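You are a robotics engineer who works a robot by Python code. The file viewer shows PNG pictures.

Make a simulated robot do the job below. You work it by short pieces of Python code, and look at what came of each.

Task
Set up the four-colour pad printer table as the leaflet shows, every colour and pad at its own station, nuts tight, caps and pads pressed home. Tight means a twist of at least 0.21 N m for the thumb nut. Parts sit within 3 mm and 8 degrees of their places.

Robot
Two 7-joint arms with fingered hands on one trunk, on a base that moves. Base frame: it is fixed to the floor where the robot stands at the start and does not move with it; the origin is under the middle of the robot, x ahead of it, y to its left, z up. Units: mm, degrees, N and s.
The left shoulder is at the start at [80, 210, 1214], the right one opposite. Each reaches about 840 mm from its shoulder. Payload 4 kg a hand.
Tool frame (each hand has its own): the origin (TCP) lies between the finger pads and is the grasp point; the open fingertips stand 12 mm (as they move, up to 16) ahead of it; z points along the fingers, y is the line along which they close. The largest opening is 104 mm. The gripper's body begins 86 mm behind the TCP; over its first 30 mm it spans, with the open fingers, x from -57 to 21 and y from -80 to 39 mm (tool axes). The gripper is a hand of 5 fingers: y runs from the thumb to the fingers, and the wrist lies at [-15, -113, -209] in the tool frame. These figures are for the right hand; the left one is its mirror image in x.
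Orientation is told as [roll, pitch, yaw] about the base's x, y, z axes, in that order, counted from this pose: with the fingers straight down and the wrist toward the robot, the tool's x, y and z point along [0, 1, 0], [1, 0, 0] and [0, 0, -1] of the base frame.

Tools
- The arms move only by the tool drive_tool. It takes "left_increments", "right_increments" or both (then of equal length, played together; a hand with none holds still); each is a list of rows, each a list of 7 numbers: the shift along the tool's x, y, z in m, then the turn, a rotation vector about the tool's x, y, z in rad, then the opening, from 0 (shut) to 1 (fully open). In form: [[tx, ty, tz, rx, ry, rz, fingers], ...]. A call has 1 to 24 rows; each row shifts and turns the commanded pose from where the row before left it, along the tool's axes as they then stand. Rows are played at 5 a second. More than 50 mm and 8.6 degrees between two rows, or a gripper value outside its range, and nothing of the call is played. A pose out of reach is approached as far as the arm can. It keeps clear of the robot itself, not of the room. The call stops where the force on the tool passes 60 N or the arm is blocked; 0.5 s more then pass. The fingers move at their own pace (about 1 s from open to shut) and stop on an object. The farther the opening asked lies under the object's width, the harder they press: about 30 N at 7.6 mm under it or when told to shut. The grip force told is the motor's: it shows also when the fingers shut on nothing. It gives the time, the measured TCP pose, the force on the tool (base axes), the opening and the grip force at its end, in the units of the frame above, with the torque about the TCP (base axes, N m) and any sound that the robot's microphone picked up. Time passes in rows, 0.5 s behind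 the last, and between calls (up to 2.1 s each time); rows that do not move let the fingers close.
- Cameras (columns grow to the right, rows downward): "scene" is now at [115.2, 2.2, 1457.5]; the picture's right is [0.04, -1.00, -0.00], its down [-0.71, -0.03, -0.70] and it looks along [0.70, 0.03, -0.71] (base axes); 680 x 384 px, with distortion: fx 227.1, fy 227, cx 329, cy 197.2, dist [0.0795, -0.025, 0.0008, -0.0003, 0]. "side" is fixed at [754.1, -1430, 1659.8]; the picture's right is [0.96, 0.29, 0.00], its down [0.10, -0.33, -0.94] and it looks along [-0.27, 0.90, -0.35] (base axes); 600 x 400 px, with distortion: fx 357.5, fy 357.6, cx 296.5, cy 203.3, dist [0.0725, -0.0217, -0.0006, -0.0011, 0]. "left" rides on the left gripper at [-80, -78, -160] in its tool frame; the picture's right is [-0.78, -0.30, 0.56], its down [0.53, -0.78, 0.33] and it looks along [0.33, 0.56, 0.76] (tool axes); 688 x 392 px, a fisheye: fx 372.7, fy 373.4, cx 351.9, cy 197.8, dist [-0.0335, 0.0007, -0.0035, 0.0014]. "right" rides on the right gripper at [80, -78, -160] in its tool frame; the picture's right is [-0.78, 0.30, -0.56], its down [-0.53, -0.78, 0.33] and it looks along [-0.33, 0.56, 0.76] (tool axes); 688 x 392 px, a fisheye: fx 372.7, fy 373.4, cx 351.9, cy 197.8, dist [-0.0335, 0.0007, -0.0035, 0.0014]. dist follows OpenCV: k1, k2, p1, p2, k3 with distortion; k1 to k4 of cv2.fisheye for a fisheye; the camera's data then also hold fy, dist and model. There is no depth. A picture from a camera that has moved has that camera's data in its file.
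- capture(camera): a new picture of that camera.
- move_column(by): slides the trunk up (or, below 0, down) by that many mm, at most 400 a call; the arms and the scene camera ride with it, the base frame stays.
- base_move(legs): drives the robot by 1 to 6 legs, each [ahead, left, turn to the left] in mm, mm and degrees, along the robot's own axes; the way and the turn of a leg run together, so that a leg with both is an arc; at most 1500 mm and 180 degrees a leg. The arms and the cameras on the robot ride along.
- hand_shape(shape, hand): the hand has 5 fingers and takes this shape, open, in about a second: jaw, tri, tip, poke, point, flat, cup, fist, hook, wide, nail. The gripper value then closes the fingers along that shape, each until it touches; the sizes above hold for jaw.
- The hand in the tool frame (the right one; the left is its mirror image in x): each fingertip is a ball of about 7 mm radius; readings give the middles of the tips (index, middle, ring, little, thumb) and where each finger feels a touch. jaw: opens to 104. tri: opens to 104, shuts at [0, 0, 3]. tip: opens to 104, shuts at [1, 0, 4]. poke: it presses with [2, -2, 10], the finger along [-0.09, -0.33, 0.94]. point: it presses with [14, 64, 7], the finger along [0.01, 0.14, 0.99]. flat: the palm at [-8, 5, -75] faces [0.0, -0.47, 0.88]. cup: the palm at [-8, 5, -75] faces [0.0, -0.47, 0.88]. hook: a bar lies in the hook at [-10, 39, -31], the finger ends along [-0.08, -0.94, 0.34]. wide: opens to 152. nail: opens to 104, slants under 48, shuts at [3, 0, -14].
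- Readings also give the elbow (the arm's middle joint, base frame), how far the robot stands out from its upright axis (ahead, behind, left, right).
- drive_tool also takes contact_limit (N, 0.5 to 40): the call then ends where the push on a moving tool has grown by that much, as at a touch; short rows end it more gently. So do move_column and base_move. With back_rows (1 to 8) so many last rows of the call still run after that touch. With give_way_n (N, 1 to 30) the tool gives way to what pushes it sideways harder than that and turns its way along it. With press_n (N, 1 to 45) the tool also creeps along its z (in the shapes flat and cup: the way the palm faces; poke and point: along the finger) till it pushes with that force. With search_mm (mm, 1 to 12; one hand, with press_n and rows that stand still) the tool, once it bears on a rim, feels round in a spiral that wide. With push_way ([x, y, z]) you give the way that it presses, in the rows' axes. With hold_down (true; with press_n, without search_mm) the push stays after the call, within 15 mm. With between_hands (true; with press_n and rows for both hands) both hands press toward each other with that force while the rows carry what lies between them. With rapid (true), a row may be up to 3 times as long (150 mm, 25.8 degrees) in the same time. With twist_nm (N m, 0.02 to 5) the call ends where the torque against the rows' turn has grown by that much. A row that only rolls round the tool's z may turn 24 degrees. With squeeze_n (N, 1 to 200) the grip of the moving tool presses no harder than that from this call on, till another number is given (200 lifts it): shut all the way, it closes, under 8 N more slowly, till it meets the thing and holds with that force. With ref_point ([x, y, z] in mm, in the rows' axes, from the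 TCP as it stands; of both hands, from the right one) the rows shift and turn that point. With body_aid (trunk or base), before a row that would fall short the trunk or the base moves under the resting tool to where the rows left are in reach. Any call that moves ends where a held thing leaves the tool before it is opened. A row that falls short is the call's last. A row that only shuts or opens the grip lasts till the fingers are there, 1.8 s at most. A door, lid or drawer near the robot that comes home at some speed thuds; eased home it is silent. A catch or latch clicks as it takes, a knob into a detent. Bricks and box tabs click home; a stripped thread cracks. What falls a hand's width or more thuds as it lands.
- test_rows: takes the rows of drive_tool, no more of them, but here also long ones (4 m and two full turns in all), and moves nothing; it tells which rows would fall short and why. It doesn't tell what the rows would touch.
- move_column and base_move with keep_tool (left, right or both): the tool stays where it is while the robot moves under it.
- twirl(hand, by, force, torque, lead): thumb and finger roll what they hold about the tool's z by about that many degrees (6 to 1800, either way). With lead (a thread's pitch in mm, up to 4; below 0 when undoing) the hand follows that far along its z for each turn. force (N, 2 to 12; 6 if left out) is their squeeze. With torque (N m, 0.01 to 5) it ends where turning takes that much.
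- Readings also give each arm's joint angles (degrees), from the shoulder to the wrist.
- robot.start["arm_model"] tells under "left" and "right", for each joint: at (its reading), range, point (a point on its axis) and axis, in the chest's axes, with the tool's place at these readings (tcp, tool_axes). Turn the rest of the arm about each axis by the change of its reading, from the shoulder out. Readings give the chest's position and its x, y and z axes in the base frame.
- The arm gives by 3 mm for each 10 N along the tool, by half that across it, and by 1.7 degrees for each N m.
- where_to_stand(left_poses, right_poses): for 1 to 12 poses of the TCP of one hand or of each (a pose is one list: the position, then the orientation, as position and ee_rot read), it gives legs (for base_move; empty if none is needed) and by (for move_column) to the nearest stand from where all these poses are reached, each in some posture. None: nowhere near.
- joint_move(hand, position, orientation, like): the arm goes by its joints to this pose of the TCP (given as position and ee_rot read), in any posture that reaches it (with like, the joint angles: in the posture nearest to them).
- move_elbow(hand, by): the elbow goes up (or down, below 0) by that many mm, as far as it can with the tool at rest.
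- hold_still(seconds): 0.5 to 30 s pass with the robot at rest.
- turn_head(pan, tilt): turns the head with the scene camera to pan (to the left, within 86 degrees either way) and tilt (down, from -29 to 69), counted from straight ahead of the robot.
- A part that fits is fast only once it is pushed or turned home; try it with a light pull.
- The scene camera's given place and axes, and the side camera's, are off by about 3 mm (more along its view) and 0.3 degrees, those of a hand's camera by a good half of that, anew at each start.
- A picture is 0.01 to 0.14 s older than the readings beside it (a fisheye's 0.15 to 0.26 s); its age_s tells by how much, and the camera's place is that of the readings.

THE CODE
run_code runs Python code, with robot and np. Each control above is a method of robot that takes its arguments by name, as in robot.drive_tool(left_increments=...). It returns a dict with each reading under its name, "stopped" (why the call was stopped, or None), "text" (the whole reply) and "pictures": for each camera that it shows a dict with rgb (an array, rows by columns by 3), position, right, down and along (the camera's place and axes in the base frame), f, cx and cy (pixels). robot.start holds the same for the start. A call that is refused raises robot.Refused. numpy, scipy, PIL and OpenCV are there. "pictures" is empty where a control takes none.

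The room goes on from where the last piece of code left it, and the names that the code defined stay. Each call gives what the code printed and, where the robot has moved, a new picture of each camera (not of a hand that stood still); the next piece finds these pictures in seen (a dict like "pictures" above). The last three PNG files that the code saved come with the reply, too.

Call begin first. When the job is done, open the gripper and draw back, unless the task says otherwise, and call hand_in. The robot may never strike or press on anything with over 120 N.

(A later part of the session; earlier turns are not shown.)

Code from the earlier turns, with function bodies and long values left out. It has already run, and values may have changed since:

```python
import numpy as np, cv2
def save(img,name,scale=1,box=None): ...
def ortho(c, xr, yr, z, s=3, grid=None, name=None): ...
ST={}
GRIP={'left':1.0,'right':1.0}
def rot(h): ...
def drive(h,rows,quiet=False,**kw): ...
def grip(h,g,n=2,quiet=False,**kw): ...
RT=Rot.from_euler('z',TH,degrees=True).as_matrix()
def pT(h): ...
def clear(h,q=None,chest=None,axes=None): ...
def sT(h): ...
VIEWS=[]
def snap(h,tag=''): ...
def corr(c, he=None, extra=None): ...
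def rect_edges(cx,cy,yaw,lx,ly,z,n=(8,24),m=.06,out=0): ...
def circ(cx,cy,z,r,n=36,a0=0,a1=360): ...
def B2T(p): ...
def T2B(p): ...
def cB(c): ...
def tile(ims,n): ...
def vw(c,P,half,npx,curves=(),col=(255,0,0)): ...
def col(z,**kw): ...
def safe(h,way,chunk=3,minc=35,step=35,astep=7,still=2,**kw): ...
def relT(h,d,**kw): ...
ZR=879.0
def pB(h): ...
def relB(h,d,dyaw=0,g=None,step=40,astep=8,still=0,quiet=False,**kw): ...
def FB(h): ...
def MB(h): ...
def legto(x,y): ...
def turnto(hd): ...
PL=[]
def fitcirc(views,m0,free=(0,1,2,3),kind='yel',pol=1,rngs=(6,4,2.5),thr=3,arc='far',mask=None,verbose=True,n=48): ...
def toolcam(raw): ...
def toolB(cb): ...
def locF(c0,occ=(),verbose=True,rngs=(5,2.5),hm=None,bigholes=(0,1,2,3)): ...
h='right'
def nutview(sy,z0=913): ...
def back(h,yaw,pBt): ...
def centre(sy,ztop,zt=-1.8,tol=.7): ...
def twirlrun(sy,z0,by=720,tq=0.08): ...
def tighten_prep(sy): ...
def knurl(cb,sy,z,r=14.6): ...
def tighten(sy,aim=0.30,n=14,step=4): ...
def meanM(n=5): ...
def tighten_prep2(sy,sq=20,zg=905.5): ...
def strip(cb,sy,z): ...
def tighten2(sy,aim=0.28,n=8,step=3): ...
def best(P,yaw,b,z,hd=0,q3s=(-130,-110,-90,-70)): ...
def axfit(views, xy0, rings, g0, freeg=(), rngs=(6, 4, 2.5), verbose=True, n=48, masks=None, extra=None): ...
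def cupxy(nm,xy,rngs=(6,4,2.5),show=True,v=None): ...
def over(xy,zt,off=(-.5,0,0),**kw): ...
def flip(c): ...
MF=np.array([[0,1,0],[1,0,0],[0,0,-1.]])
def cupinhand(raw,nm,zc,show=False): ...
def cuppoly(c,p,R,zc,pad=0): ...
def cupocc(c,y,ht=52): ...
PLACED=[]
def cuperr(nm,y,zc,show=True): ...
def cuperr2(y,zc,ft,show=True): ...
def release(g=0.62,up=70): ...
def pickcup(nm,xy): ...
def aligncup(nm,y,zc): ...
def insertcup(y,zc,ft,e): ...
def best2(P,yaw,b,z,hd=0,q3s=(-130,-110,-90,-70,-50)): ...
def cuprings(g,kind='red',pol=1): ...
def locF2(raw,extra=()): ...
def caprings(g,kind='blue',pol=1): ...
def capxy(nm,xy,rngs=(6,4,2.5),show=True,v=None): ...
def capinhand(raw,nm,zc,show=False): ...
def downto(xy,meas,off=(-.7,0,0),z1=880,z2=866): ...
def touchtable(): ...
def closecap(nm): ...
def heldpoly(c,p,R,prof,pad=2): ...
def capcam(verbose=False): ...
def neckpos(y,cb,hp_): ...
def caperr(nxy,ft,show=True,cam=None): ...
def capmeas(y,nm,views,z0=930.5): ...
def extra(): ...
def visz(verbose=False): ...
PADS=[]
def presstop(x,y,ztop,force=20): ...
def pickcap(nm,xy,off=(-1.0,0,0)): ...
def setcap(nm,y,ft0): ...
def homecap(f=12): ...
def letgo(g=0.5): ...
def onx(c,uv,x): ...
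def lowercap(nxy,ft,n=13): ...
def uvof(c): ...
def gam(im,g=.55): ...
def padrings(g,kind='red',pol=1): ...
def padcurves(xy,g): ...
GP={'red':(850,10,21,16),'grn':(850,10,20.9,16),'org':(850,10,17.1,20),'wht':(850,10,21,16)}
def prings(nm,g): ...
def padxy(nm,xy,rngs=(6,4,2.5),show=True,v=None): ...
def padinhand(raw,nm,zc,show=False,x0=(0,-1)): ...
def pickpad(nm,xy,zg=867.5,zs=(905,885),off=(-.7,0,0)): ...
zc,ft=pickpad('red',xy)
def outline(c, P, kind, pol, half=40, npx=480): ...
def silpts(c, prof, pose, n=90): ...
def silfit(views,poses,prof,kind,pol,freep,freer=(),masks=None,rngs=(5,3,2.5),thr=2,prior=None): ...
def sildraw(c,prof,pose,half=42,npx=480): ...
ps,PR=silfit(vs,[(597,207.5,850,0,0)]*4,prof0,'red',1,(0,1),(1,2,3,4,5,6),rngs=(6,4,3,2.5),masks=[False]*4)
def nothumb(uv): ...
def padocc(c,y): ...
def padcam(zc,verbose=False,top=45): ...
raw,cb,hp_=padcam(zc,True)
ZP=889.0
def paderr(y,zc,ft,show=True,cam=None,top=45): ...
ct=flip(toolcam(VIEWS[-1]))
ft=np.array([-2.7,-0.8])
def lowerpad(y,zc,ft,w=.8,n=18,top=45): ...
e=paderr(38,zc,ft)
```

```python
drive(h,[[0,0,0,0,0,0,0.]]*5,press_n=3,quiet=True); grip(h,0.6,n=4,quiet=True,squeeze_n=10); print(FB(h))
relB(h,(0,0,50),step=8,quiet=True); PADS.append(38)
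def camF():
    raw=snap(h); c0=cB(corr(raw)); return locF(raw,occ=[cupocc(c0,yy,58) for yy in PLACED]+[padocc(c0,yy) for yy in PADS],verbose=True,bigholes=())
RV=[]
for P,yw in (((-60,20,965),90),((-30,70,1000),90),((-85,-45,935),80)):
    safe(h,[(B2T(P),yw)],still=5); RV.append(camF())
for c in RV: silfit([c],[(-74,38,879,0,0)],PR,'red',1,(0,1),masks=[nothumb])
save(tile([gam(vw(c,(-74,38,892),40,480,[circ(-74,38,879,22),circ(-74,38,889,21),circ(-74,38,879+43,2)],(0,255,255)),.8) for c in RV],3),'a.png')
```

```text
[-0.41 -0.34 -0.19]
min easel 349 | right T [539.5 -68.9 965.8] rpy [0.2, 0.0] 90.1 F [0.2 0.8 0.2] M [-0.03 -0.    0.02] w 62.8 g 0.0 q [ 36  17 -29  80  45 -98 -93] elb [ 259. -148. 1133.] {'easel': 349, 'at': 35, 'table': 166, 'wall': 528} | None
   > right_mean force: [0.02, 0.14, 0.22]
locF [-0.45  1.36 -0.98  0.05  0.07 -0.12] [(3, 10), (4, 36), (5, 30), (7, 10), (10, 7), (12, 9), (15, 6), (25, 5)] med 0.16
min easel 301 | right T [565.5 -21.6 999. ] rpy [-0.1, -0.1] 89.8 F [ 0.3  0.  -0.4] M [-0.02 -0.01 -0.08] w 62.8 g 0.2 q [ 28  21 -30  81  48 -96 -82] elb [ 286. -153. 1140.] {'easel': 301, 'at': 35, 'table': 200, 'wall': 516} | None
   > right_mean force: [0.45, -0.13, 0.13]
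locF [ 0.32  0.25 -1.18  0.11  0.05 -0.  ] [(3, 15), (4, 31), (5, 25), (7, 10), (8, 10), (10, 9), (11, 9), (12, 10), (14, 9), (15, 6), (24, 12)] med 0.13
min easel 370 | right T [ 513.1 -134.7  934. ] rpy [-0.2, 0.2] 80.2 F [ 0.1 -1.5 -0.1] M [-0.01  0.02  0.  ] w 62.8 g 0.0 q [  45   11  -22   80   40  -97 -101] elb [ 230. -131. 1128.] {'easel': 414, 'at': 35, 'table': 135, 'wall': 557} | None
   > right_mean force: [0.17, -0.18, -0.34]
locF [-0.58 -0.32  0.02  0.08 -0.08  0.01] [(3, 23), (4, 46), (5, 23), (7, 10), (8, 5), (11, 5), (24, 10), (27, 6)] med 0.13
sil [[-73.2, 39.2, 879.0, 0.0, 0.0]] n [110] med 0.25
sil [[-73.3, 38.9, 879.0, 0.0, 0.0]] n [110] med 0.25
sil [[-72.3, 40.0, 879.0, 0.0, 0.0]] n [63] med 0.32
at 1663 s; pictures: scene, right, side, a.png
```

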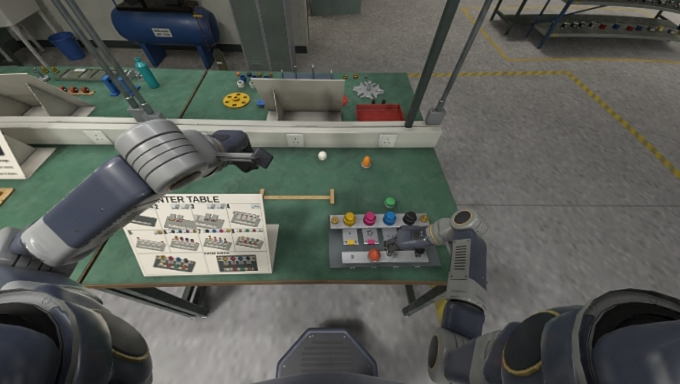

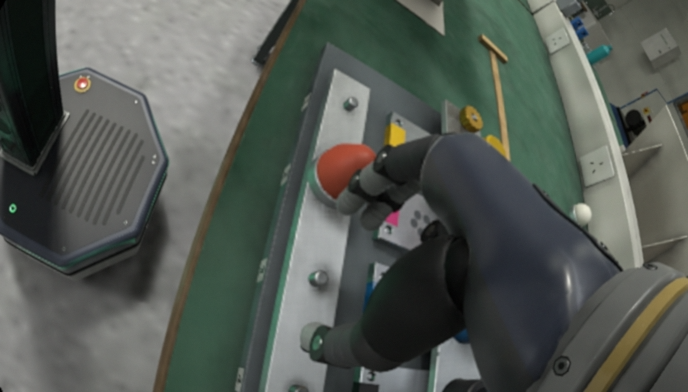

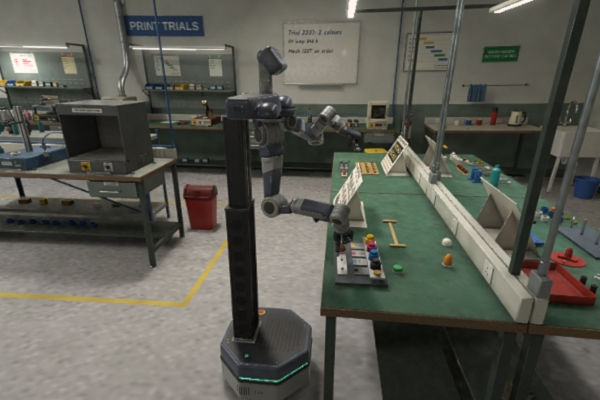

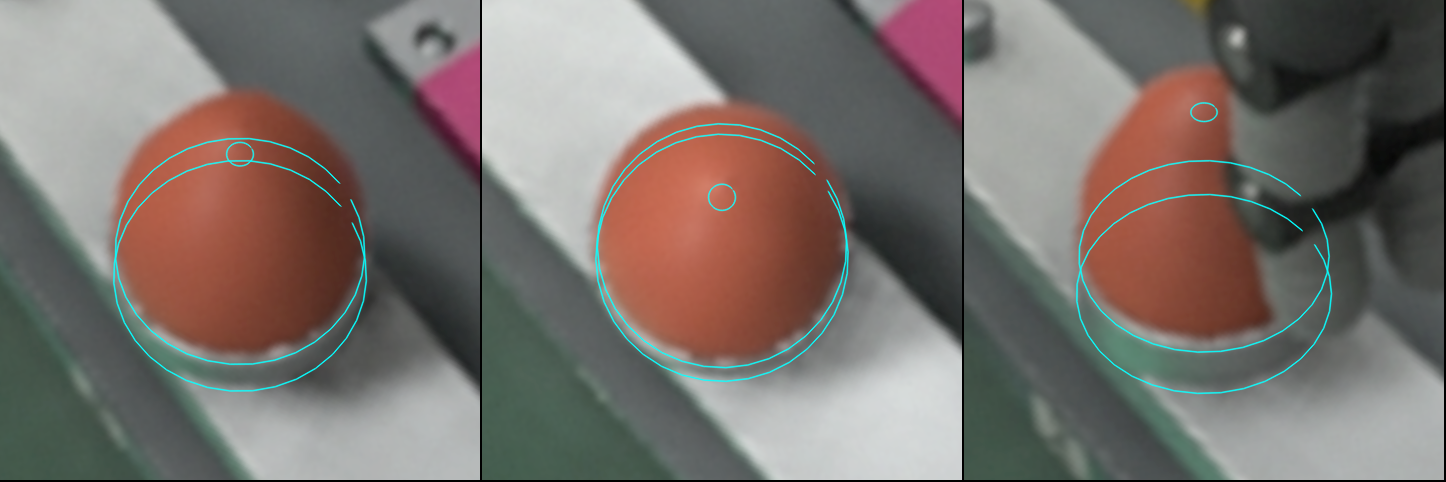

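```python
def presspad(y,yaw,ztop,g=0.08,force=15):
    safe(h,[(B2T((-74,y,ztop+45)),yaw)],still=2); grip(h,g,n=4,quiet=True,squeeze_n=30)
    off=T2B(pT(h)+RT.T@rot(h)@[-.3,0,0])-pB(h)
    p=visz(); relB(h,np.array([-74,y,ztop+22])-p-off,step=8,still=4,quiet=True,contact_limit=3)
    p=visz(); relB(h,(-74-p[0]-off[0],y-p[1]-off[1],0),still=3,quiet=True)
    relB(h,(0,0,-24),step=1,contact_limit=2,quiet=True); print('touch',ST['stopped'] is not None,ST['right_touch'])
    for f in (3,force,3):
        drive(h,[[0,0,0,0,0,0,GRIP[h]]]*12,quiet=True,press_n=f); p=visz(); print(f,'N: F',np.round(FB(h),1),'z',pB(h)[2],'vis',np.round(p,1),'w',ST['right_width'],extra(),ST['stopped'])
    relB(h,(0,0,35),step=8,quiet=True); grip(h,0.62,n=3,quiet=True,squeeze_n=10)
safe(h,[(B2T((-80,-40,975)),90)],still=0)
presspad(38,90,927)
safe(h,[(B2T((-60,20,965)),90)],still=5); c=camF(); silfit([c],[(-74,38,879,0,0)],PR,'red',1,(0,1),masks=[nothumb])
```

```text
min easel 411 | right T [ 520.7 -129.2  975.2] rpy [0.0, 0.1] 90.0 F [-1.3  0.2 -1.2] M [-0.03 -0.01 -0.01] w 62.8 g 0.0 q [  42   16  -24   81   43 -106 -101] elb [ 251. -150. 1131.] {'easel': 411, 'at': 35, 'table': 175, 'wall': 550} | None
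min easel 333 | right T [521.4 -50.2 970.6] rpy [0.1, 0.1] 90.0 F [ 0.4 -0.2  0. ] M [0.01 0.03 0.04] w 62.8 g 0.1 q [ 34  12 -27  86  43 -99 -91] elb [ 243. -130. 1126.] {'easel': 333, 'at': 35, 'table': 172, 'wall': 547} | None
   > right_mean force: [0.11, 0.23, -0.38]
touch True [[6.6, 15.8, 4.9], [-5.9, 17.7, 6.4], None, None, [2.1, -23.6, 3.4]]
3 N: F [0.1 1.2 2.8] z 933.5 vis [-73.4  36.6 932.3] w 7.3 [] None
15 N: F [ 0.9  3.1 12.6] z 929.2 vis [-72.7  38.8 928.8] w 11.2 [] None
3 N: F [1.9 2.3 4.7] z 931.4 vis [-72.8  37.7 930.6] w 9.8 [] None
min easel 351 | right T [533.8 -71.2 964.3] rpy [0.0, 0.0] 90.0 F [-0.5 -0.1  0.4] M [ 0.02 -0.02 -0.03] w 65.0 g 0.0 q [ 34  15 -26  81  44 -99 -94] elb [ 253. -143. 1131.] {'easel': 351, 'at': 35, 'table': 165, 'wall': 532} | None
   > right_mean force: [0.44, -0.1, 0.22]
locF [-0.26  1.44 -0.83  0.08  0.08 -0.12] [(3, 9), (4, 36), (5, 30), (7, 10), (10, 4), (12, 8), (15, 5), (25, 5)] med 0.14
sil [[-73.1, 39.4, 879.0, 0.0, 0.0]] n [110] med 0.19
at 1685 s; pictures: scene, right, side
```

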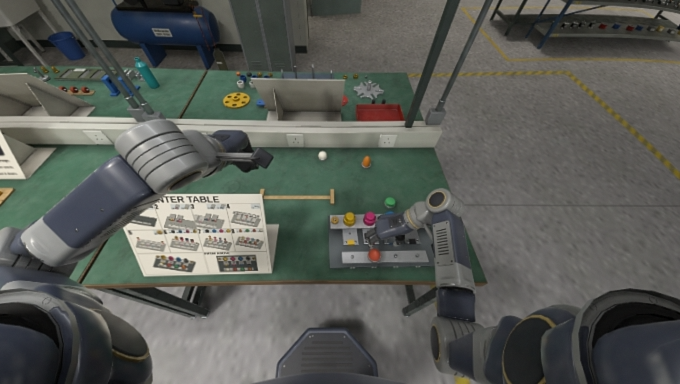

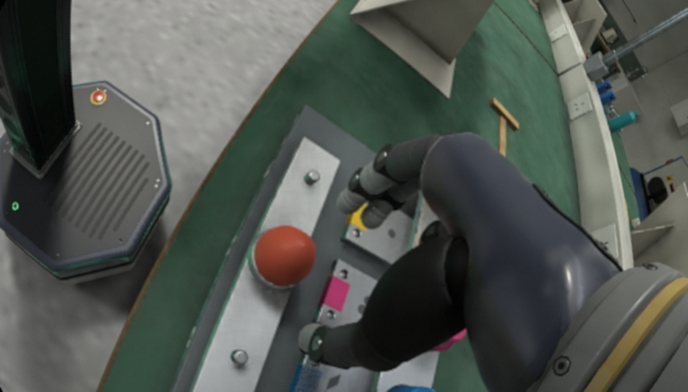

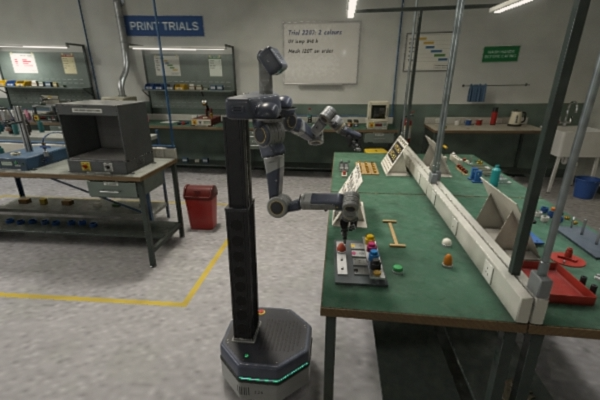

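```python
for k in GP: GP[k]=(850,12.8,GP[k][2],GP[k][3]+3)
print([np.round(m,1).tolist() for m in PL])
safe(h,[((560,-70,1020),90),((640,-70,1020),45),((660,-70,1020),0)])
legto(205,50)
safe(h,[((762,-150,1000),0),((762,-150,925),0)],still=5)
xy=padxy('grn',(762,-150),rngs=(8,5,3))
grip(h,0.03,n=4,quiet=True); over(xy,902,quiet=True,step=8,contact_limit=3)
relT(h,(0,0,-16),step=1,contact_limit=2,quiet=True); print(ST['stopped'])
zs=[]
for i in range(3):
    drive(h,[[0,0,0,0,0,0,GRIP[h]]]*5,quiet=True,press_n=2); zs.append(pT(h)[2])
print(zs,FB(h)); zG=np.mean(zs)
relT(h,(0,0,30),quiet=True,step=10); grip(h,0.62,n=4,quiet=True); xy=padxy('grn',xy)
```

```text
[[34.9, 114.2, 0.5, 119.8, 55.5, 877.1], [35.0, 37.8, -0.6, 120.0, 55.4, 877.0], [35.2, -37.5, -0.2, 120.4, 55.4, 876.5], [35.5, -113.7, -0.4, 120.6, 55.8, 876.5]]
min easel 265 | right T [ 662.   -68.6 1021.4] rpy [0.3, 0.1] 0.2 F [ 0.4 -0.4  0.5] M [0.   0.01 0.  ] w 65.0 g 0.0 q [ 14  15 -19  91   1 -69   7] elb [ 266. -121. 1131.] {'easel': 265, 'at': 36, 'table': 218, 'wall': 447} | None
   > right_mean force: [-0.12, -0.45, 0.23]
[212.07  51.56   0.1 ] None
min easel 338 | right T [ 759.9 -147.7  926.1] rpy [0.0, -0.1] -0.1 F [-0.2 -0.3  0.1] M [-0.02 -0.01  0.02] w 65.0 g 0.1 q [ 15  14 -18  74   2 -50   3] elb [ 346. -177. 1130.] {'easel': 338, 'at': 36, 'table': 127, 'wall': 328} | None
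   > right_mean force: [0.21, -0.05, -0.42]
g [850.   12.8  20.9  19. ] xy [[763.0, -152.5]] n [24, 10] med 0.14
stopped in row 14 (right hand): the force on the tool changed by as much as was asked; the commanded pose now lies on the row's line, as far along as the tool got
[np.float64(890.9), np.float64(890.7), np.float64(890.7)] [-0.03 -0.55  2.53]
g [850.   12.8  20.9  19. ] xy [[764.2, -152.8]] n [24, 10] med 0.11
at 1711 s; pictures: scene, right, left, side, a.png
```

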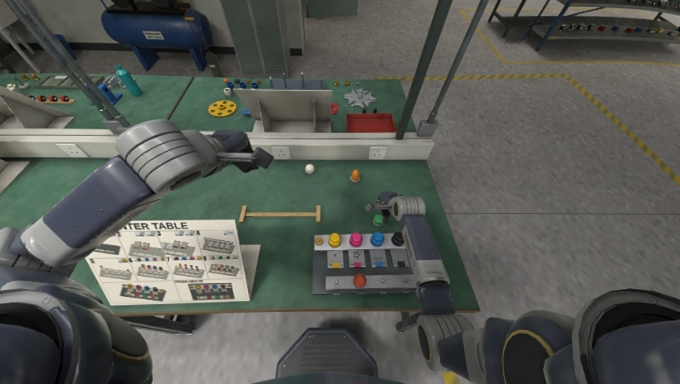

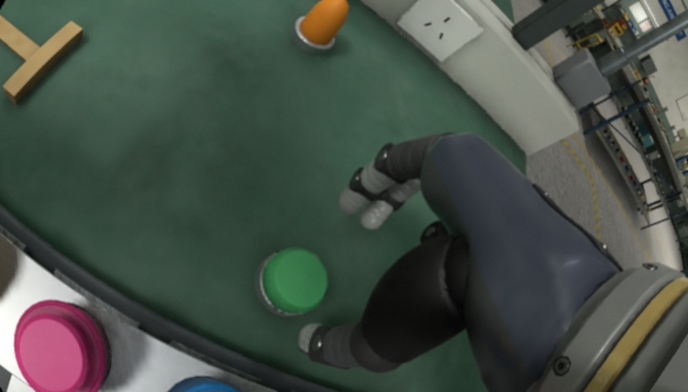

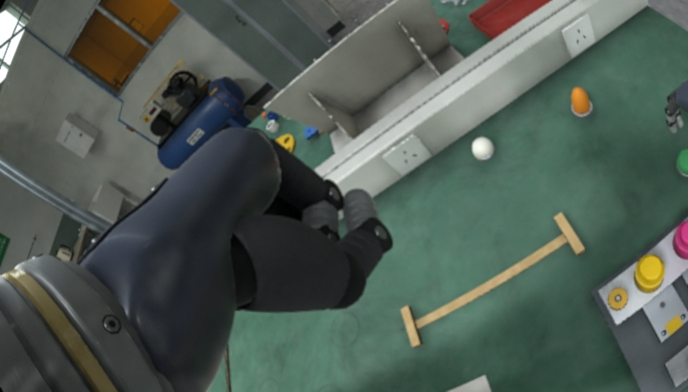

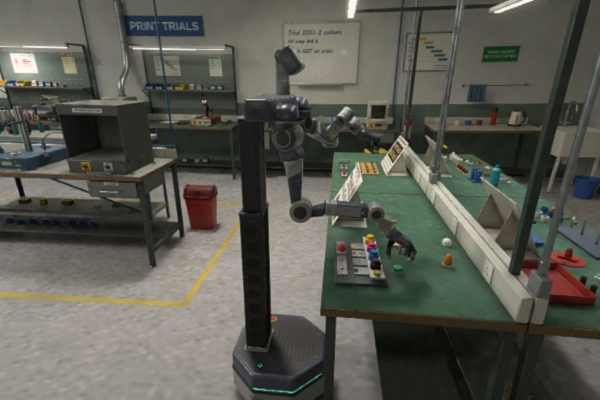

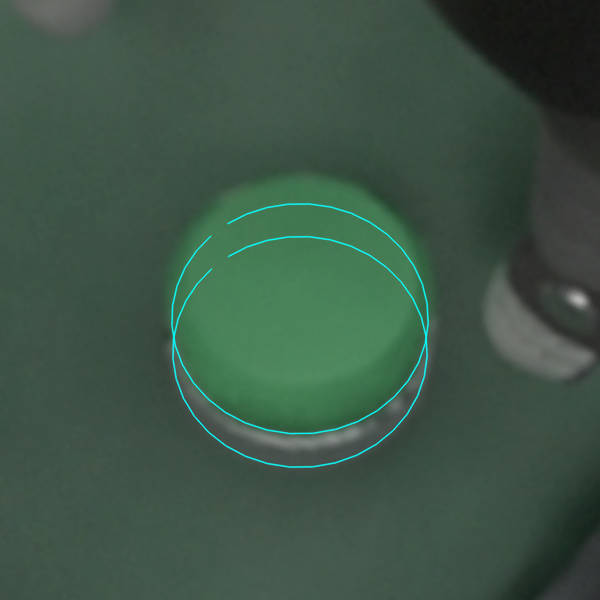

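```python
safe(h,[((764,-153,990),0),((764,-153,990),35),((764,-153,990),70),((764,-153,925),70)],still=5)
xy=padxy('grn',xy)
def padinhand(raw,nm,zc,show=False,x0=(0,-1)):
    c=flip(toolcam(raw)); g=np.array(GP[nm],float); g[0]=-zc
    _,A=axfit([c],x0,lambda g:prings(nm,g),g,masks=[nothumb],verbose=False,n=120,rngs=(5,3,2.5))
    if show: save(gam(vw(c,(0,0,0),42,600,padcurves(A[0],g),(0,255,255)),.75),'b.png')
    print('pad in hand',A[0]); return A[0]
def pickpad(nm,xy,zg=863.7,zs=(905,885),off=(-.7,0,0)):
    for z in zs:
        over(xy,z,off,step=8,contact_limit=3,quiet=True); assert not ST['stopped']
        x2=padxy(nm,xy); assert np.abs(x2-xy).max()<5; xy=x2
    over(xy,867,off,step=6,contact_limit=3,quiet=True); assert not ST['stopped']
    for i in range(3):
        xy=padxy(nm,xy); d=np.r_[xy,867]-(pT(h)+RT.T@rot(h)@np.array(off)); print('off',d); assert np.abs(d).max()<6
        if np.abs(d[:2]).max()<1.6 or i==2: break
        relT(h,d*.7,still=4,quiet=True)
    touchtable()
    grip(h,GRIP[h]-.1,n=2,quiet=True,squeeze_n=10); grip(h,0.0,n=8); zc=11.8
    a1=padinhand(snap(h),nm,zc)
    relT(h,(0,0,16),step=4,still=4)
    a2=padinhand(snap(h),nm,zc,True)
    return zc,a2
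zc,ft=pickpad('grn',xy,zs=(900,))
```

```text
min easel 353 | right T [ 765.5 -153.6  923.9] rpy [0.1, 0.4] 70.3 F [ 1.  -0.5  0.1] M [-0.01  0.01  0.  ] w 63.2 g 0.1 q [ 22  37 -19  43  49 -74 -88] elb [ 440. -223. 1173.] {'easel': 443, 'at': 35, 'table': 124, 'wall': 309} | None
   > right_mean force: [0.17, -0.32, -0.2]
g [850.   12.8  20.9  19. ] xy [[762.8, -151.1]] n [24, 10] med 0.2
g [850.   12.8  20.9  19. ] xy [[763.9, -150.6]] n [25, 5] med 0.22
g [850.   12.8  20.9  19. ] xy [[765.5, -149.5]] n [24, 5] med 0.26
off [ 3.49  2.3  -1.6 ]
g [850.   12.8  20.9  19. ] xy [[764.3, -151.0]] n [23, 5] med 0.29
off [-1.8  -0.13  0.8 ]
g [850.   12.8  20.9  19. ] xy [[763.6, -151.0]] n [24, 5] med 0.17
off [-1.35 -0.78 -0.8 ]
touch [ 764.32 -150.81  862.5 ] stopped in row 10 (right hand): the force on the tool changed by as much as was asked; the commanded pose now lies on the row's line, as far along as the tool got
[-0.12 -0.07  0.57]
[ 764.4  -150.93  862.5 ] [ 0.5  -0.01  0.54]
[ 764.38 -152.25  863.5 ] [ 0.04 -0.2  -0.11]
right T [ 763.3 -150.4  863.4] rpy [0.1, 0.4] 70.1 F [0.1 0.3 0.1] M [-0.01 -0.02  0.02] w 37.0 g 10.3 q [ 18  40 -17  26  53 -65 -98] elb [ 459. -219. 1182.] {'easel': 439, 'at': 35, 'table': 65, 'wall': 304} | None
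   > right_mean force: [0.15, -0.02, -0.15]
   > right_touch: [[7.4, 21.1, 3.8], [-6.0, 19.7, 4.1], -, -, [0.1, -22.6, 3.1]]
pad in hand [0.14 1.02]
right T [ 765.3 -150.3  879.5] rpy [0.1, 0.3] 70.2 F [ 1.1  0.2 -1. ] M [ 0.    0.01 -0.02] w 37.0 g 9.7 q [ 19  39 -18  31  51 -67 -95] elb [ 454. -219. 1183.] {'easel': 439, 'at': 35, 'table': 81, 'wall': 304} | None
   > right_mean force: [-0.12, -0.24, -0.85]
   > right_touch: [[7.3, 20.9, 4.2], [-6.7, 19.9, 3.8], -, -, [-0.2, -21.5, 2.6]]
pad in hand [0.   1.13]
at 1734 s; pictures: scene, right, side, a.png, b.png
```

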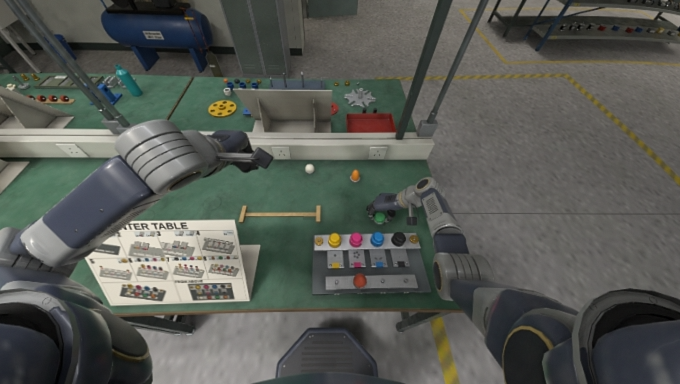

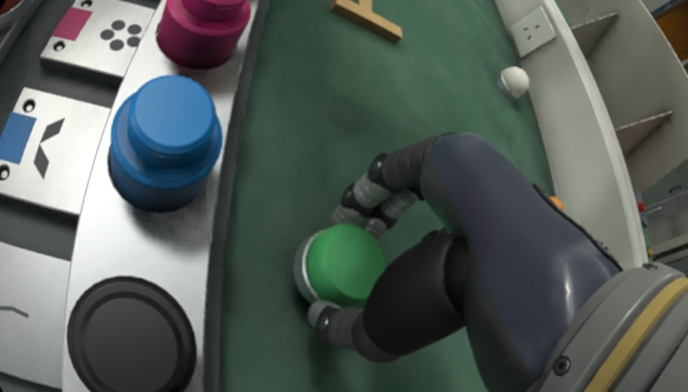

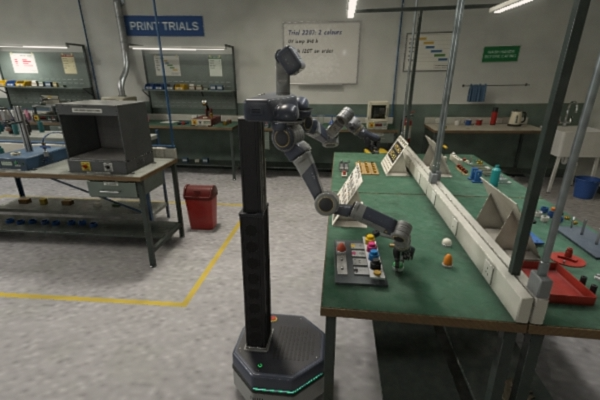

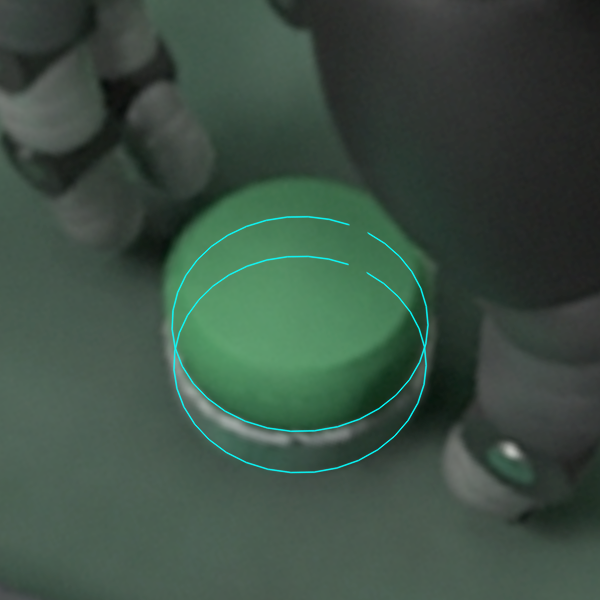

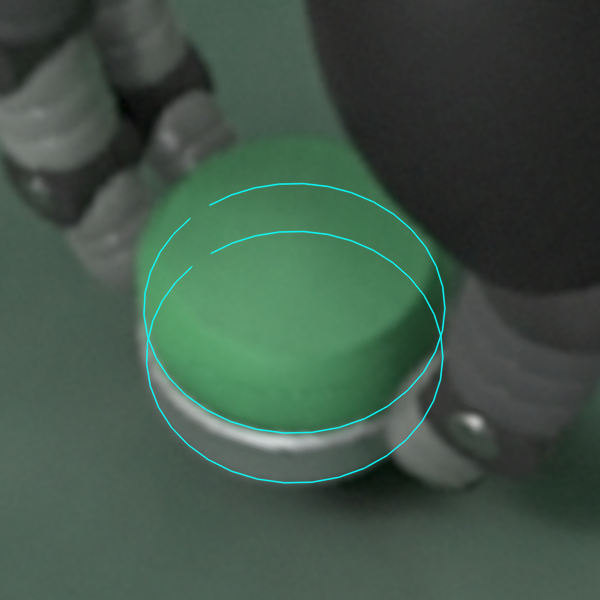

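```python
zc=12.3; ft=padinhand(snap(h),'grn',zc)
safe(h,[((765,-150,1005),70),((720,-140,1010),35),((680,-130,1010),0)])
ft=padinhand(snap(h),'grn',zc)
legto(85,30)
ZP=890.0
def topeg(nm,y,zc,ft,top=45,yaw=0):
    safe(h,[(B2T((-74,y,1000)),yaw),(B2T((-74,y,955)),yaw)],still=5)
    cam=padcam(zc,True,top); f2=padinhand(cam[0],nm,zc,x0=ft)
    if np.abs(f2-ft).max()<1.5: ft=(ft+f2)/2
    save(vw(cam[1],(-74,y,885),18,420,[circ(-74,y,889,5),circ(-74,y,879,5)],(0,255,255)),'b.png')
    e=paderr(y,zc,ft,cam=cam); assert np.abs(e[:2]).max()<12
    relB(h,np.array([0,0,15])-e,step=10,still=5,quiet=True,contact_limit=3); e=paderr(y,zc,ft,top=top)
    return ft,lowerpad(y,zc,ft,top=top)
ft,e=topeg('grn',-38,zc,ft,top=32)
```

```text
pad in hand [0.17 0.94]
min easel 322 | right T [ 679.6 -130.2 1008.1] rpy [0.2, 0.0] 0.0 F [ 0.1 -0.4 -0.6] M [-0.03  0.02  0.  ] w 37.1 g 9.7 q [ 16   1 -18 103  -1 -67   3] elb [ 280. -159. 1125.] {'easel': 322, 'at': 36, 'table': 206, 'wall': 429} | None
   > right_mean force: [-0.07, 0.0, -1.18]
   > right_touch: [[6.3, 20.3, 3.9], [-6.5, 20.9, 4.1], -, -, [-0.2, -21.7, 2.2]]
pad in hand [0.07 0.91]
[89.39 31.25  0.  ] None
min easel 344 | right T [ 528.5 -128.5  952.1] rpy [0.0, 0.1] 0.0 F [ 0.  -0.4 -0.4] M [ 0.    0.02 -0.02] w 36.2 g 9.9 q [ 14  -7 -20  99  -6 -56   6] elb [ 113. -170. 1133.] {'easel': 344, 'at': 36, 'table': 153, 'wall': 561} | None
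   > right_mean force: [-0.03, 0.07, -0.84]
   > right_touch: [[7.0, 21.2, 4.2], [-6.2, 19.7, 4.8], -, -, [0.6, -21.5, 3.1]]
locF [ 0.72 -0.3  -0.43  0.14  0.07 -0.02] [(3, 23), (4, 34), (5, 24), (7, 10), (8, 10), (10, 9), (11, 10), (12, 10), (14, 9), (15, 9), (16, 5), (19, 9), (24, 44), (25, 9), (27, 3)] med 0.19
pad in hand [0.18 1.34]
pad err [ 2.7  1.4 49.3] F [-0.   0.1 -0.8] M [ 0.    0.02 -0.02] w 36.2 z 952.1 
pad err [ 0.   0.8 17.2] F [-0.2  0.2 -0.7] M [0.01 0.04 0.02] w 36.2 z 920.2 
pad err [ 0.   0.8 17.1] F [-0.2  0.2 -0.7] M [0.01 0.04 0.02] w 36.2 z 920.2 
pad err [-0.4 -0.4  2. ] F [ 0.3  0.  -0.5] M [-0.01  0.    0.  ] w 36.2 z 906.2 
pad err [-0.6 -0.2  0.8] F [ 0.1 -0.1 -1. ] M [ 0.01 -0.03 -0.01] w 36.8 z 904.0 
pad err [-0.3 -0.9 -0.3] F [ 0.3  0.1 -0.7] M [-0.01 -0.01  0.01] w 36.8 z 902.4 
pad err [-0.3 -0.3 -0.9] F [ 0.2 -0.  -0.8] M [-0.01 -0.03  0.01] w 36.8 z 901.8 
pad err [-0.3  0.2 -1.6] F [-0.   0.3 -1.1] M [0.02 0.04 0.  ] w 36.8 z 901.9 
pad err [-0.1  0.4 -2. ] F [-0.1 -0.5 -0.3] M [ 0.02 -0.    0.02] w 36.8 z 901.4 
pad err [ 0.1  0.  -2.7] F [ 0.4 -0.1  1.8] M [-0.01 -0.02 -0.02] w 36.9 z 899.8
at 1755 s; pictures: scene, right, left, side, b.png, a.png
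```

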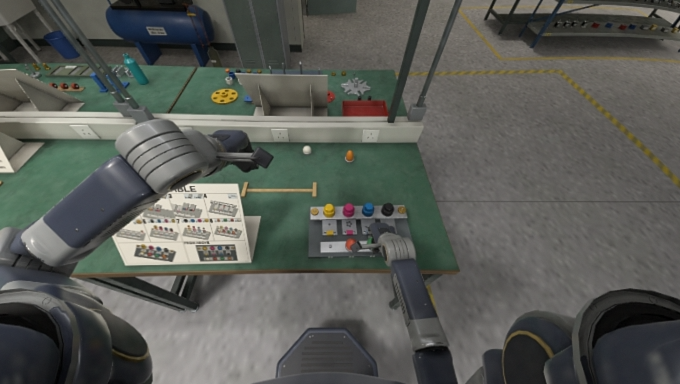

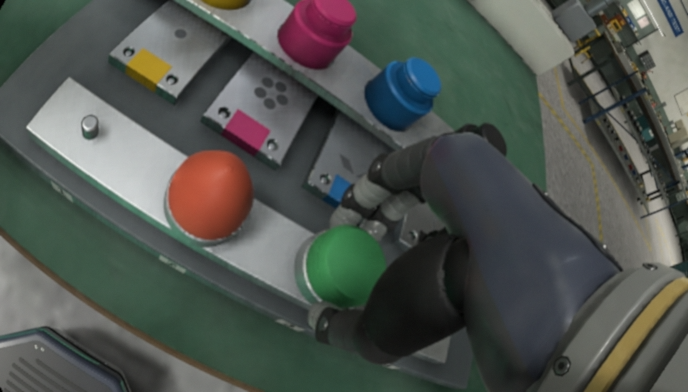

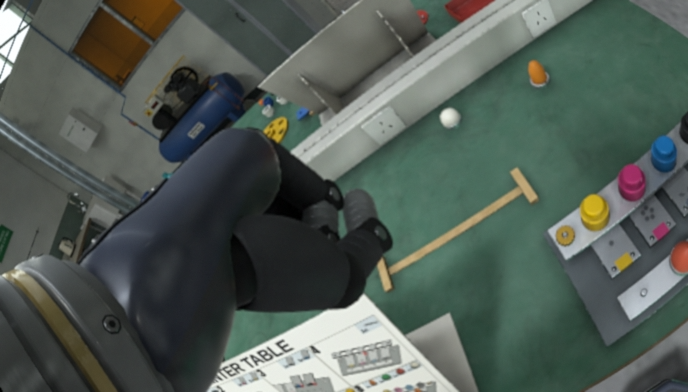

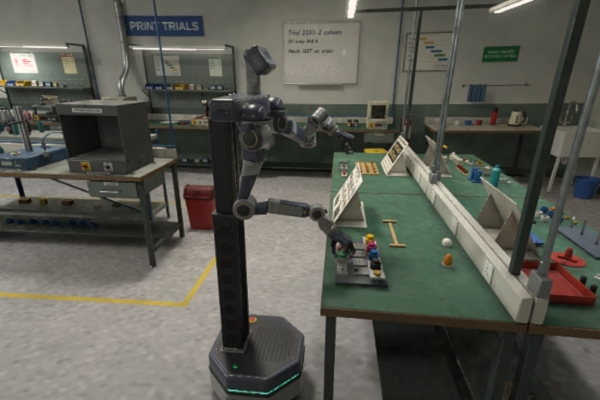

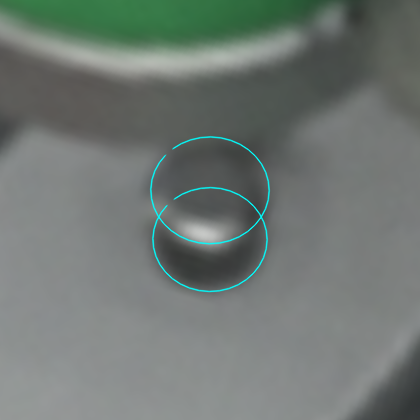

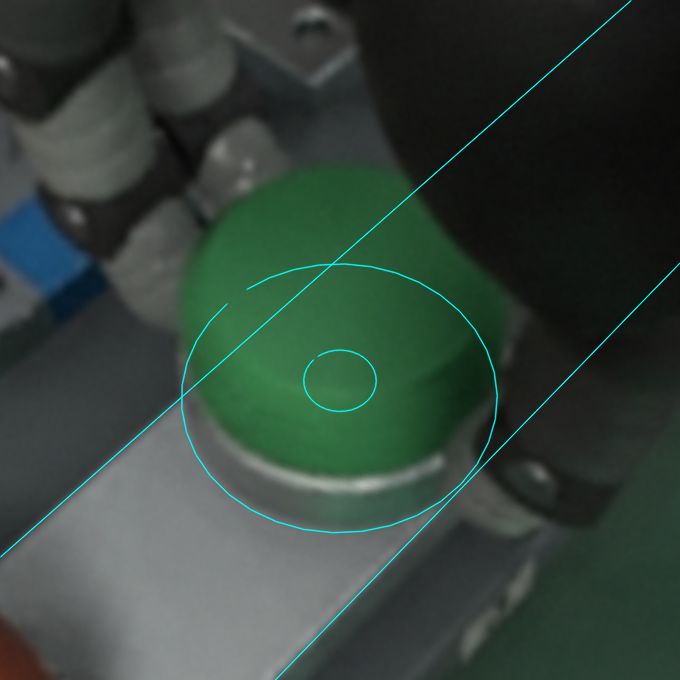

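```python
def searchpress(mm=2.5,f=12):
    relB(h,(0,0,.5),still=2,quiet=True); grip(h,0,n=5,squeeze_n=17,quiet=True)
    return drive(h,[[0,0,0,0,0,0,0.]]*6,press_n=f,search_mm=mm)
r=searchpress(); e=paderr(-38,zc,ft,top=32)
```

```text
right T [ 525.8 -129.3  891.2] rpy [0.0, 0.6] 0.0 F [-1.4  0.6  3. ] M [0.03 0.04 0.  ] w 34.7 g 16.8 q [ 14  -7 -19  88  -6 -45   7] elb [ 116. -172. 1130.] {'easel': 336, 'at': 36, 'table': 92, 'wall': 555} | stopped in row 6 (right hand): it sank and bears again, or is held from two sides; the commanded pose is now the measured one
   > right_mean force: [-0.58, 0.09, 4.87]
   > right_touch: [[7.0, 20.4, 4.0], [-7.2, 19.3, 2.2], -, -, [-0.4, -22.9, 3.2]]
   > the right tool went since the first touch: [1.2, 0.1, 0.0]
   > heard: snap
   > stopped in row 6 (right hand): it sank and bears again, or is held from two sides; the commanded pose is now the measured one
pad err [  1.    0.2 -11.4] F [-0.5  0.2  4.9] M [0.03 0.04 0.  ] w 34.7 z 891.2 ['the right tool went since the first touch: [1.2, 0.1, 0.0]', 'heard: snap', 'stopped in row 6 (right hand): it sank and bears again, or is held from two sides; the commanded pose is now the measured one']
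at 1759 s; pictures: scene, right, side, a.png
```

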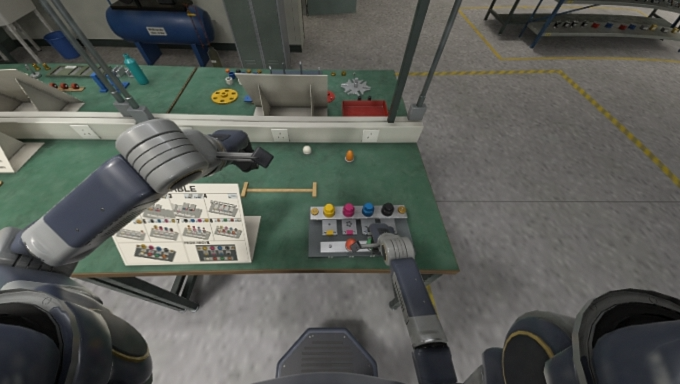

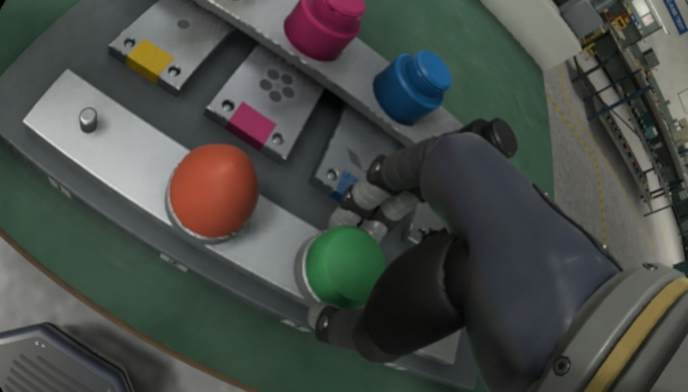

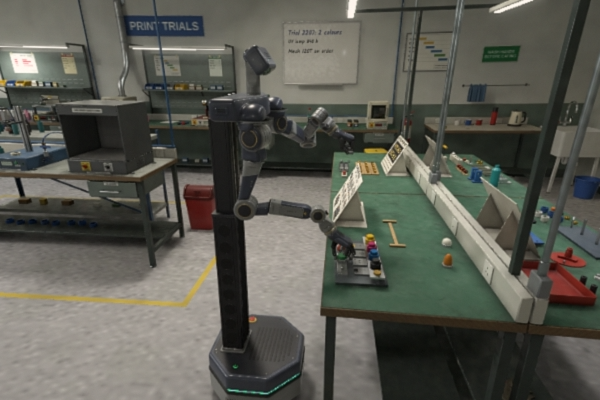

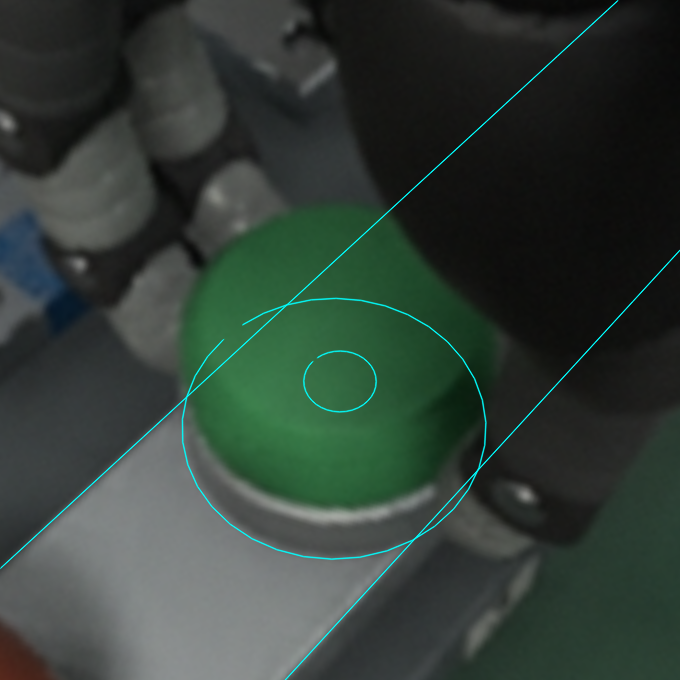

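```python
def padgo(y,up=45):
    drive(h,[[0,0,0,0,0,0,0.]]*4,press_n=3,quiet=True); grip(h,0.58,n=4,quiet=True,squeeze_n=10); print(FB(h))
    relB(h,(0,0,up),step=8,quiet=True); PADS.append(y)
padgo(-38); presspad(-38,0,908,g=0.03,force=16); print('expected',zG+29)
```

```text
[-0.2   0.44  0.21]
min easel 344 | right T [ 525.  -126.3  952.5] rpy [-0.1, -0.2] -0.1 F [-0.1  0.2 -0.5] M [-0.01 -0.03  0.01] w 60.0 g 0.1 q [ 13  -7 -19  99  -7 -56   7] elb [ 112. -174. 1129.] {'easel': 344, 'at': 36, 'table': 154, 'wall': 564} | None
   > right_mean force: [-0.24, -0.22, 0.72]
touch True [None, [-5.1, 6.5, 10.9], None, None, None]
3 N: F [ 0.8 -0.   2.9] z 920.0 vis [-74.5 -38.4 919.6] w 3.9 [] None
16 N: F [-2.3 -0.2 15. ] z 918.9 vis [-73.9 -37.8 919. ] w 1.5 [] None
3 N: F [0.2 0.  3.9] z 920.1 vis [-74.7 -38.7 919.4] w 4.5 [] None
expected 919.7666666666668
at 1786 s; pictures: scene, right, side
```

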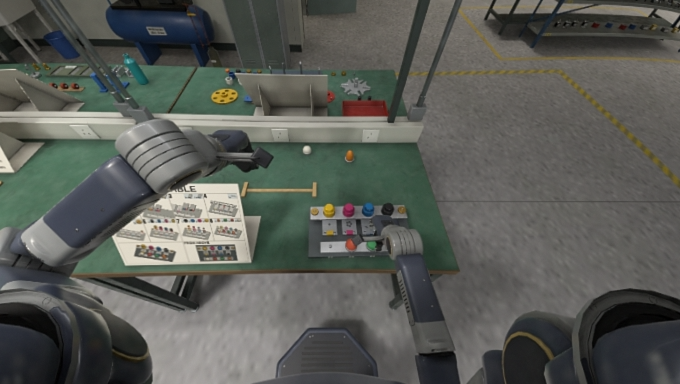

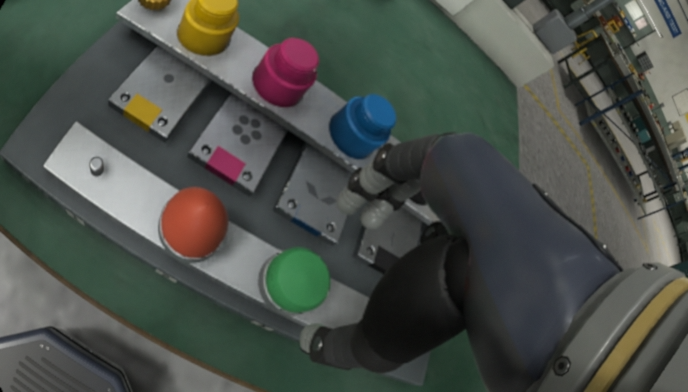

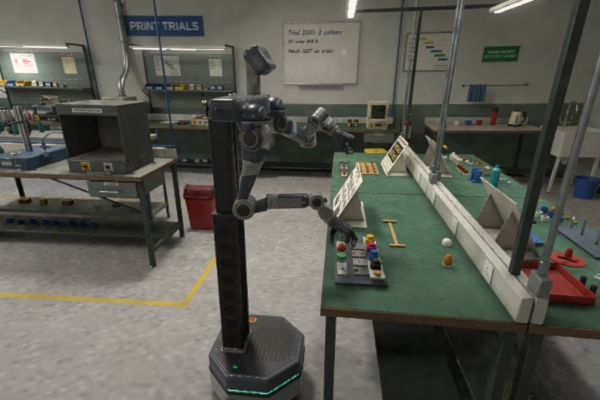

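```python
safe(h,[((540,-128,1025),0),((640,-130,1025),0)])
col(1440); legto(386,195); turnto(15); sT(h); print(clear('left'))
safe(h,[((1000,140,1000),-10),((1020,137,940),-20)],still=5)
xy=padxy('wht',(1035,137),rngs=(9,6,3)); vW=corr(VIEWS[-1])
ortho(vW,(1000,1140),(60,260),850,s=4,grid=20,name='b.png');
```

```text
min easel 329 | right T [ 640.9 -131.2 1026.7] rpy [0.0, -0.1] 0.1 F [0.  0.8 0.3] M [ 0.02 -0.02  0.02] w 63.4 g 0.0 q [ 10  19 -19  88   0 -69  10] elb [ 244. -199. 1133.] {'easel': 329, 'at': 36, 'table': 226, 'wall': 470} | None
   > right_mean force: [0.22, -0.14, -0.2]
chest [85.8, 49.0, 1439.3] None
[381.23 201.77   0.1 ] None
[383.09 201.95  14.8 ] None
right T [ 959.9  183.  1041.2] rpy [-0.1, -0.1] 14.8 F [-0.1 -0.2 -0.1] M [ 0.03 -0.01 -0.03] w 63.4 g 0.0 q [ 10  19 -20  88   0 -69  10] elb [ 595.   17. 1150.] {'easel': 199, 'at': 13, 'table': 187, 'wall': 202} | None
{'easel': 179, 'at': 8, 'table': 361, 'wall': 512}
min easel 189 | right T [1018.4  139.3  938.2] rpy [0.2, -0.1] -20.0 F [-0.1 -0.5 -0.5] M [-0.02  0.01  0.01] w 63.4 g 0.1 q [  4  26 -16  58 -23 -59  55] elb [ 631.   36. 1161.] {'easel': 189, 'at': 12, 'table': 139, 'wall': 90} | None
   > right_mean force: [0.18, -0.01, -0.14]
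g [850.   12.8  21.   19. ] xy [[1035.6, 137.4]] n [25, 10] med 0.12
at 1796 s; pictures: scene, right, left, side, a.png, b.png
```

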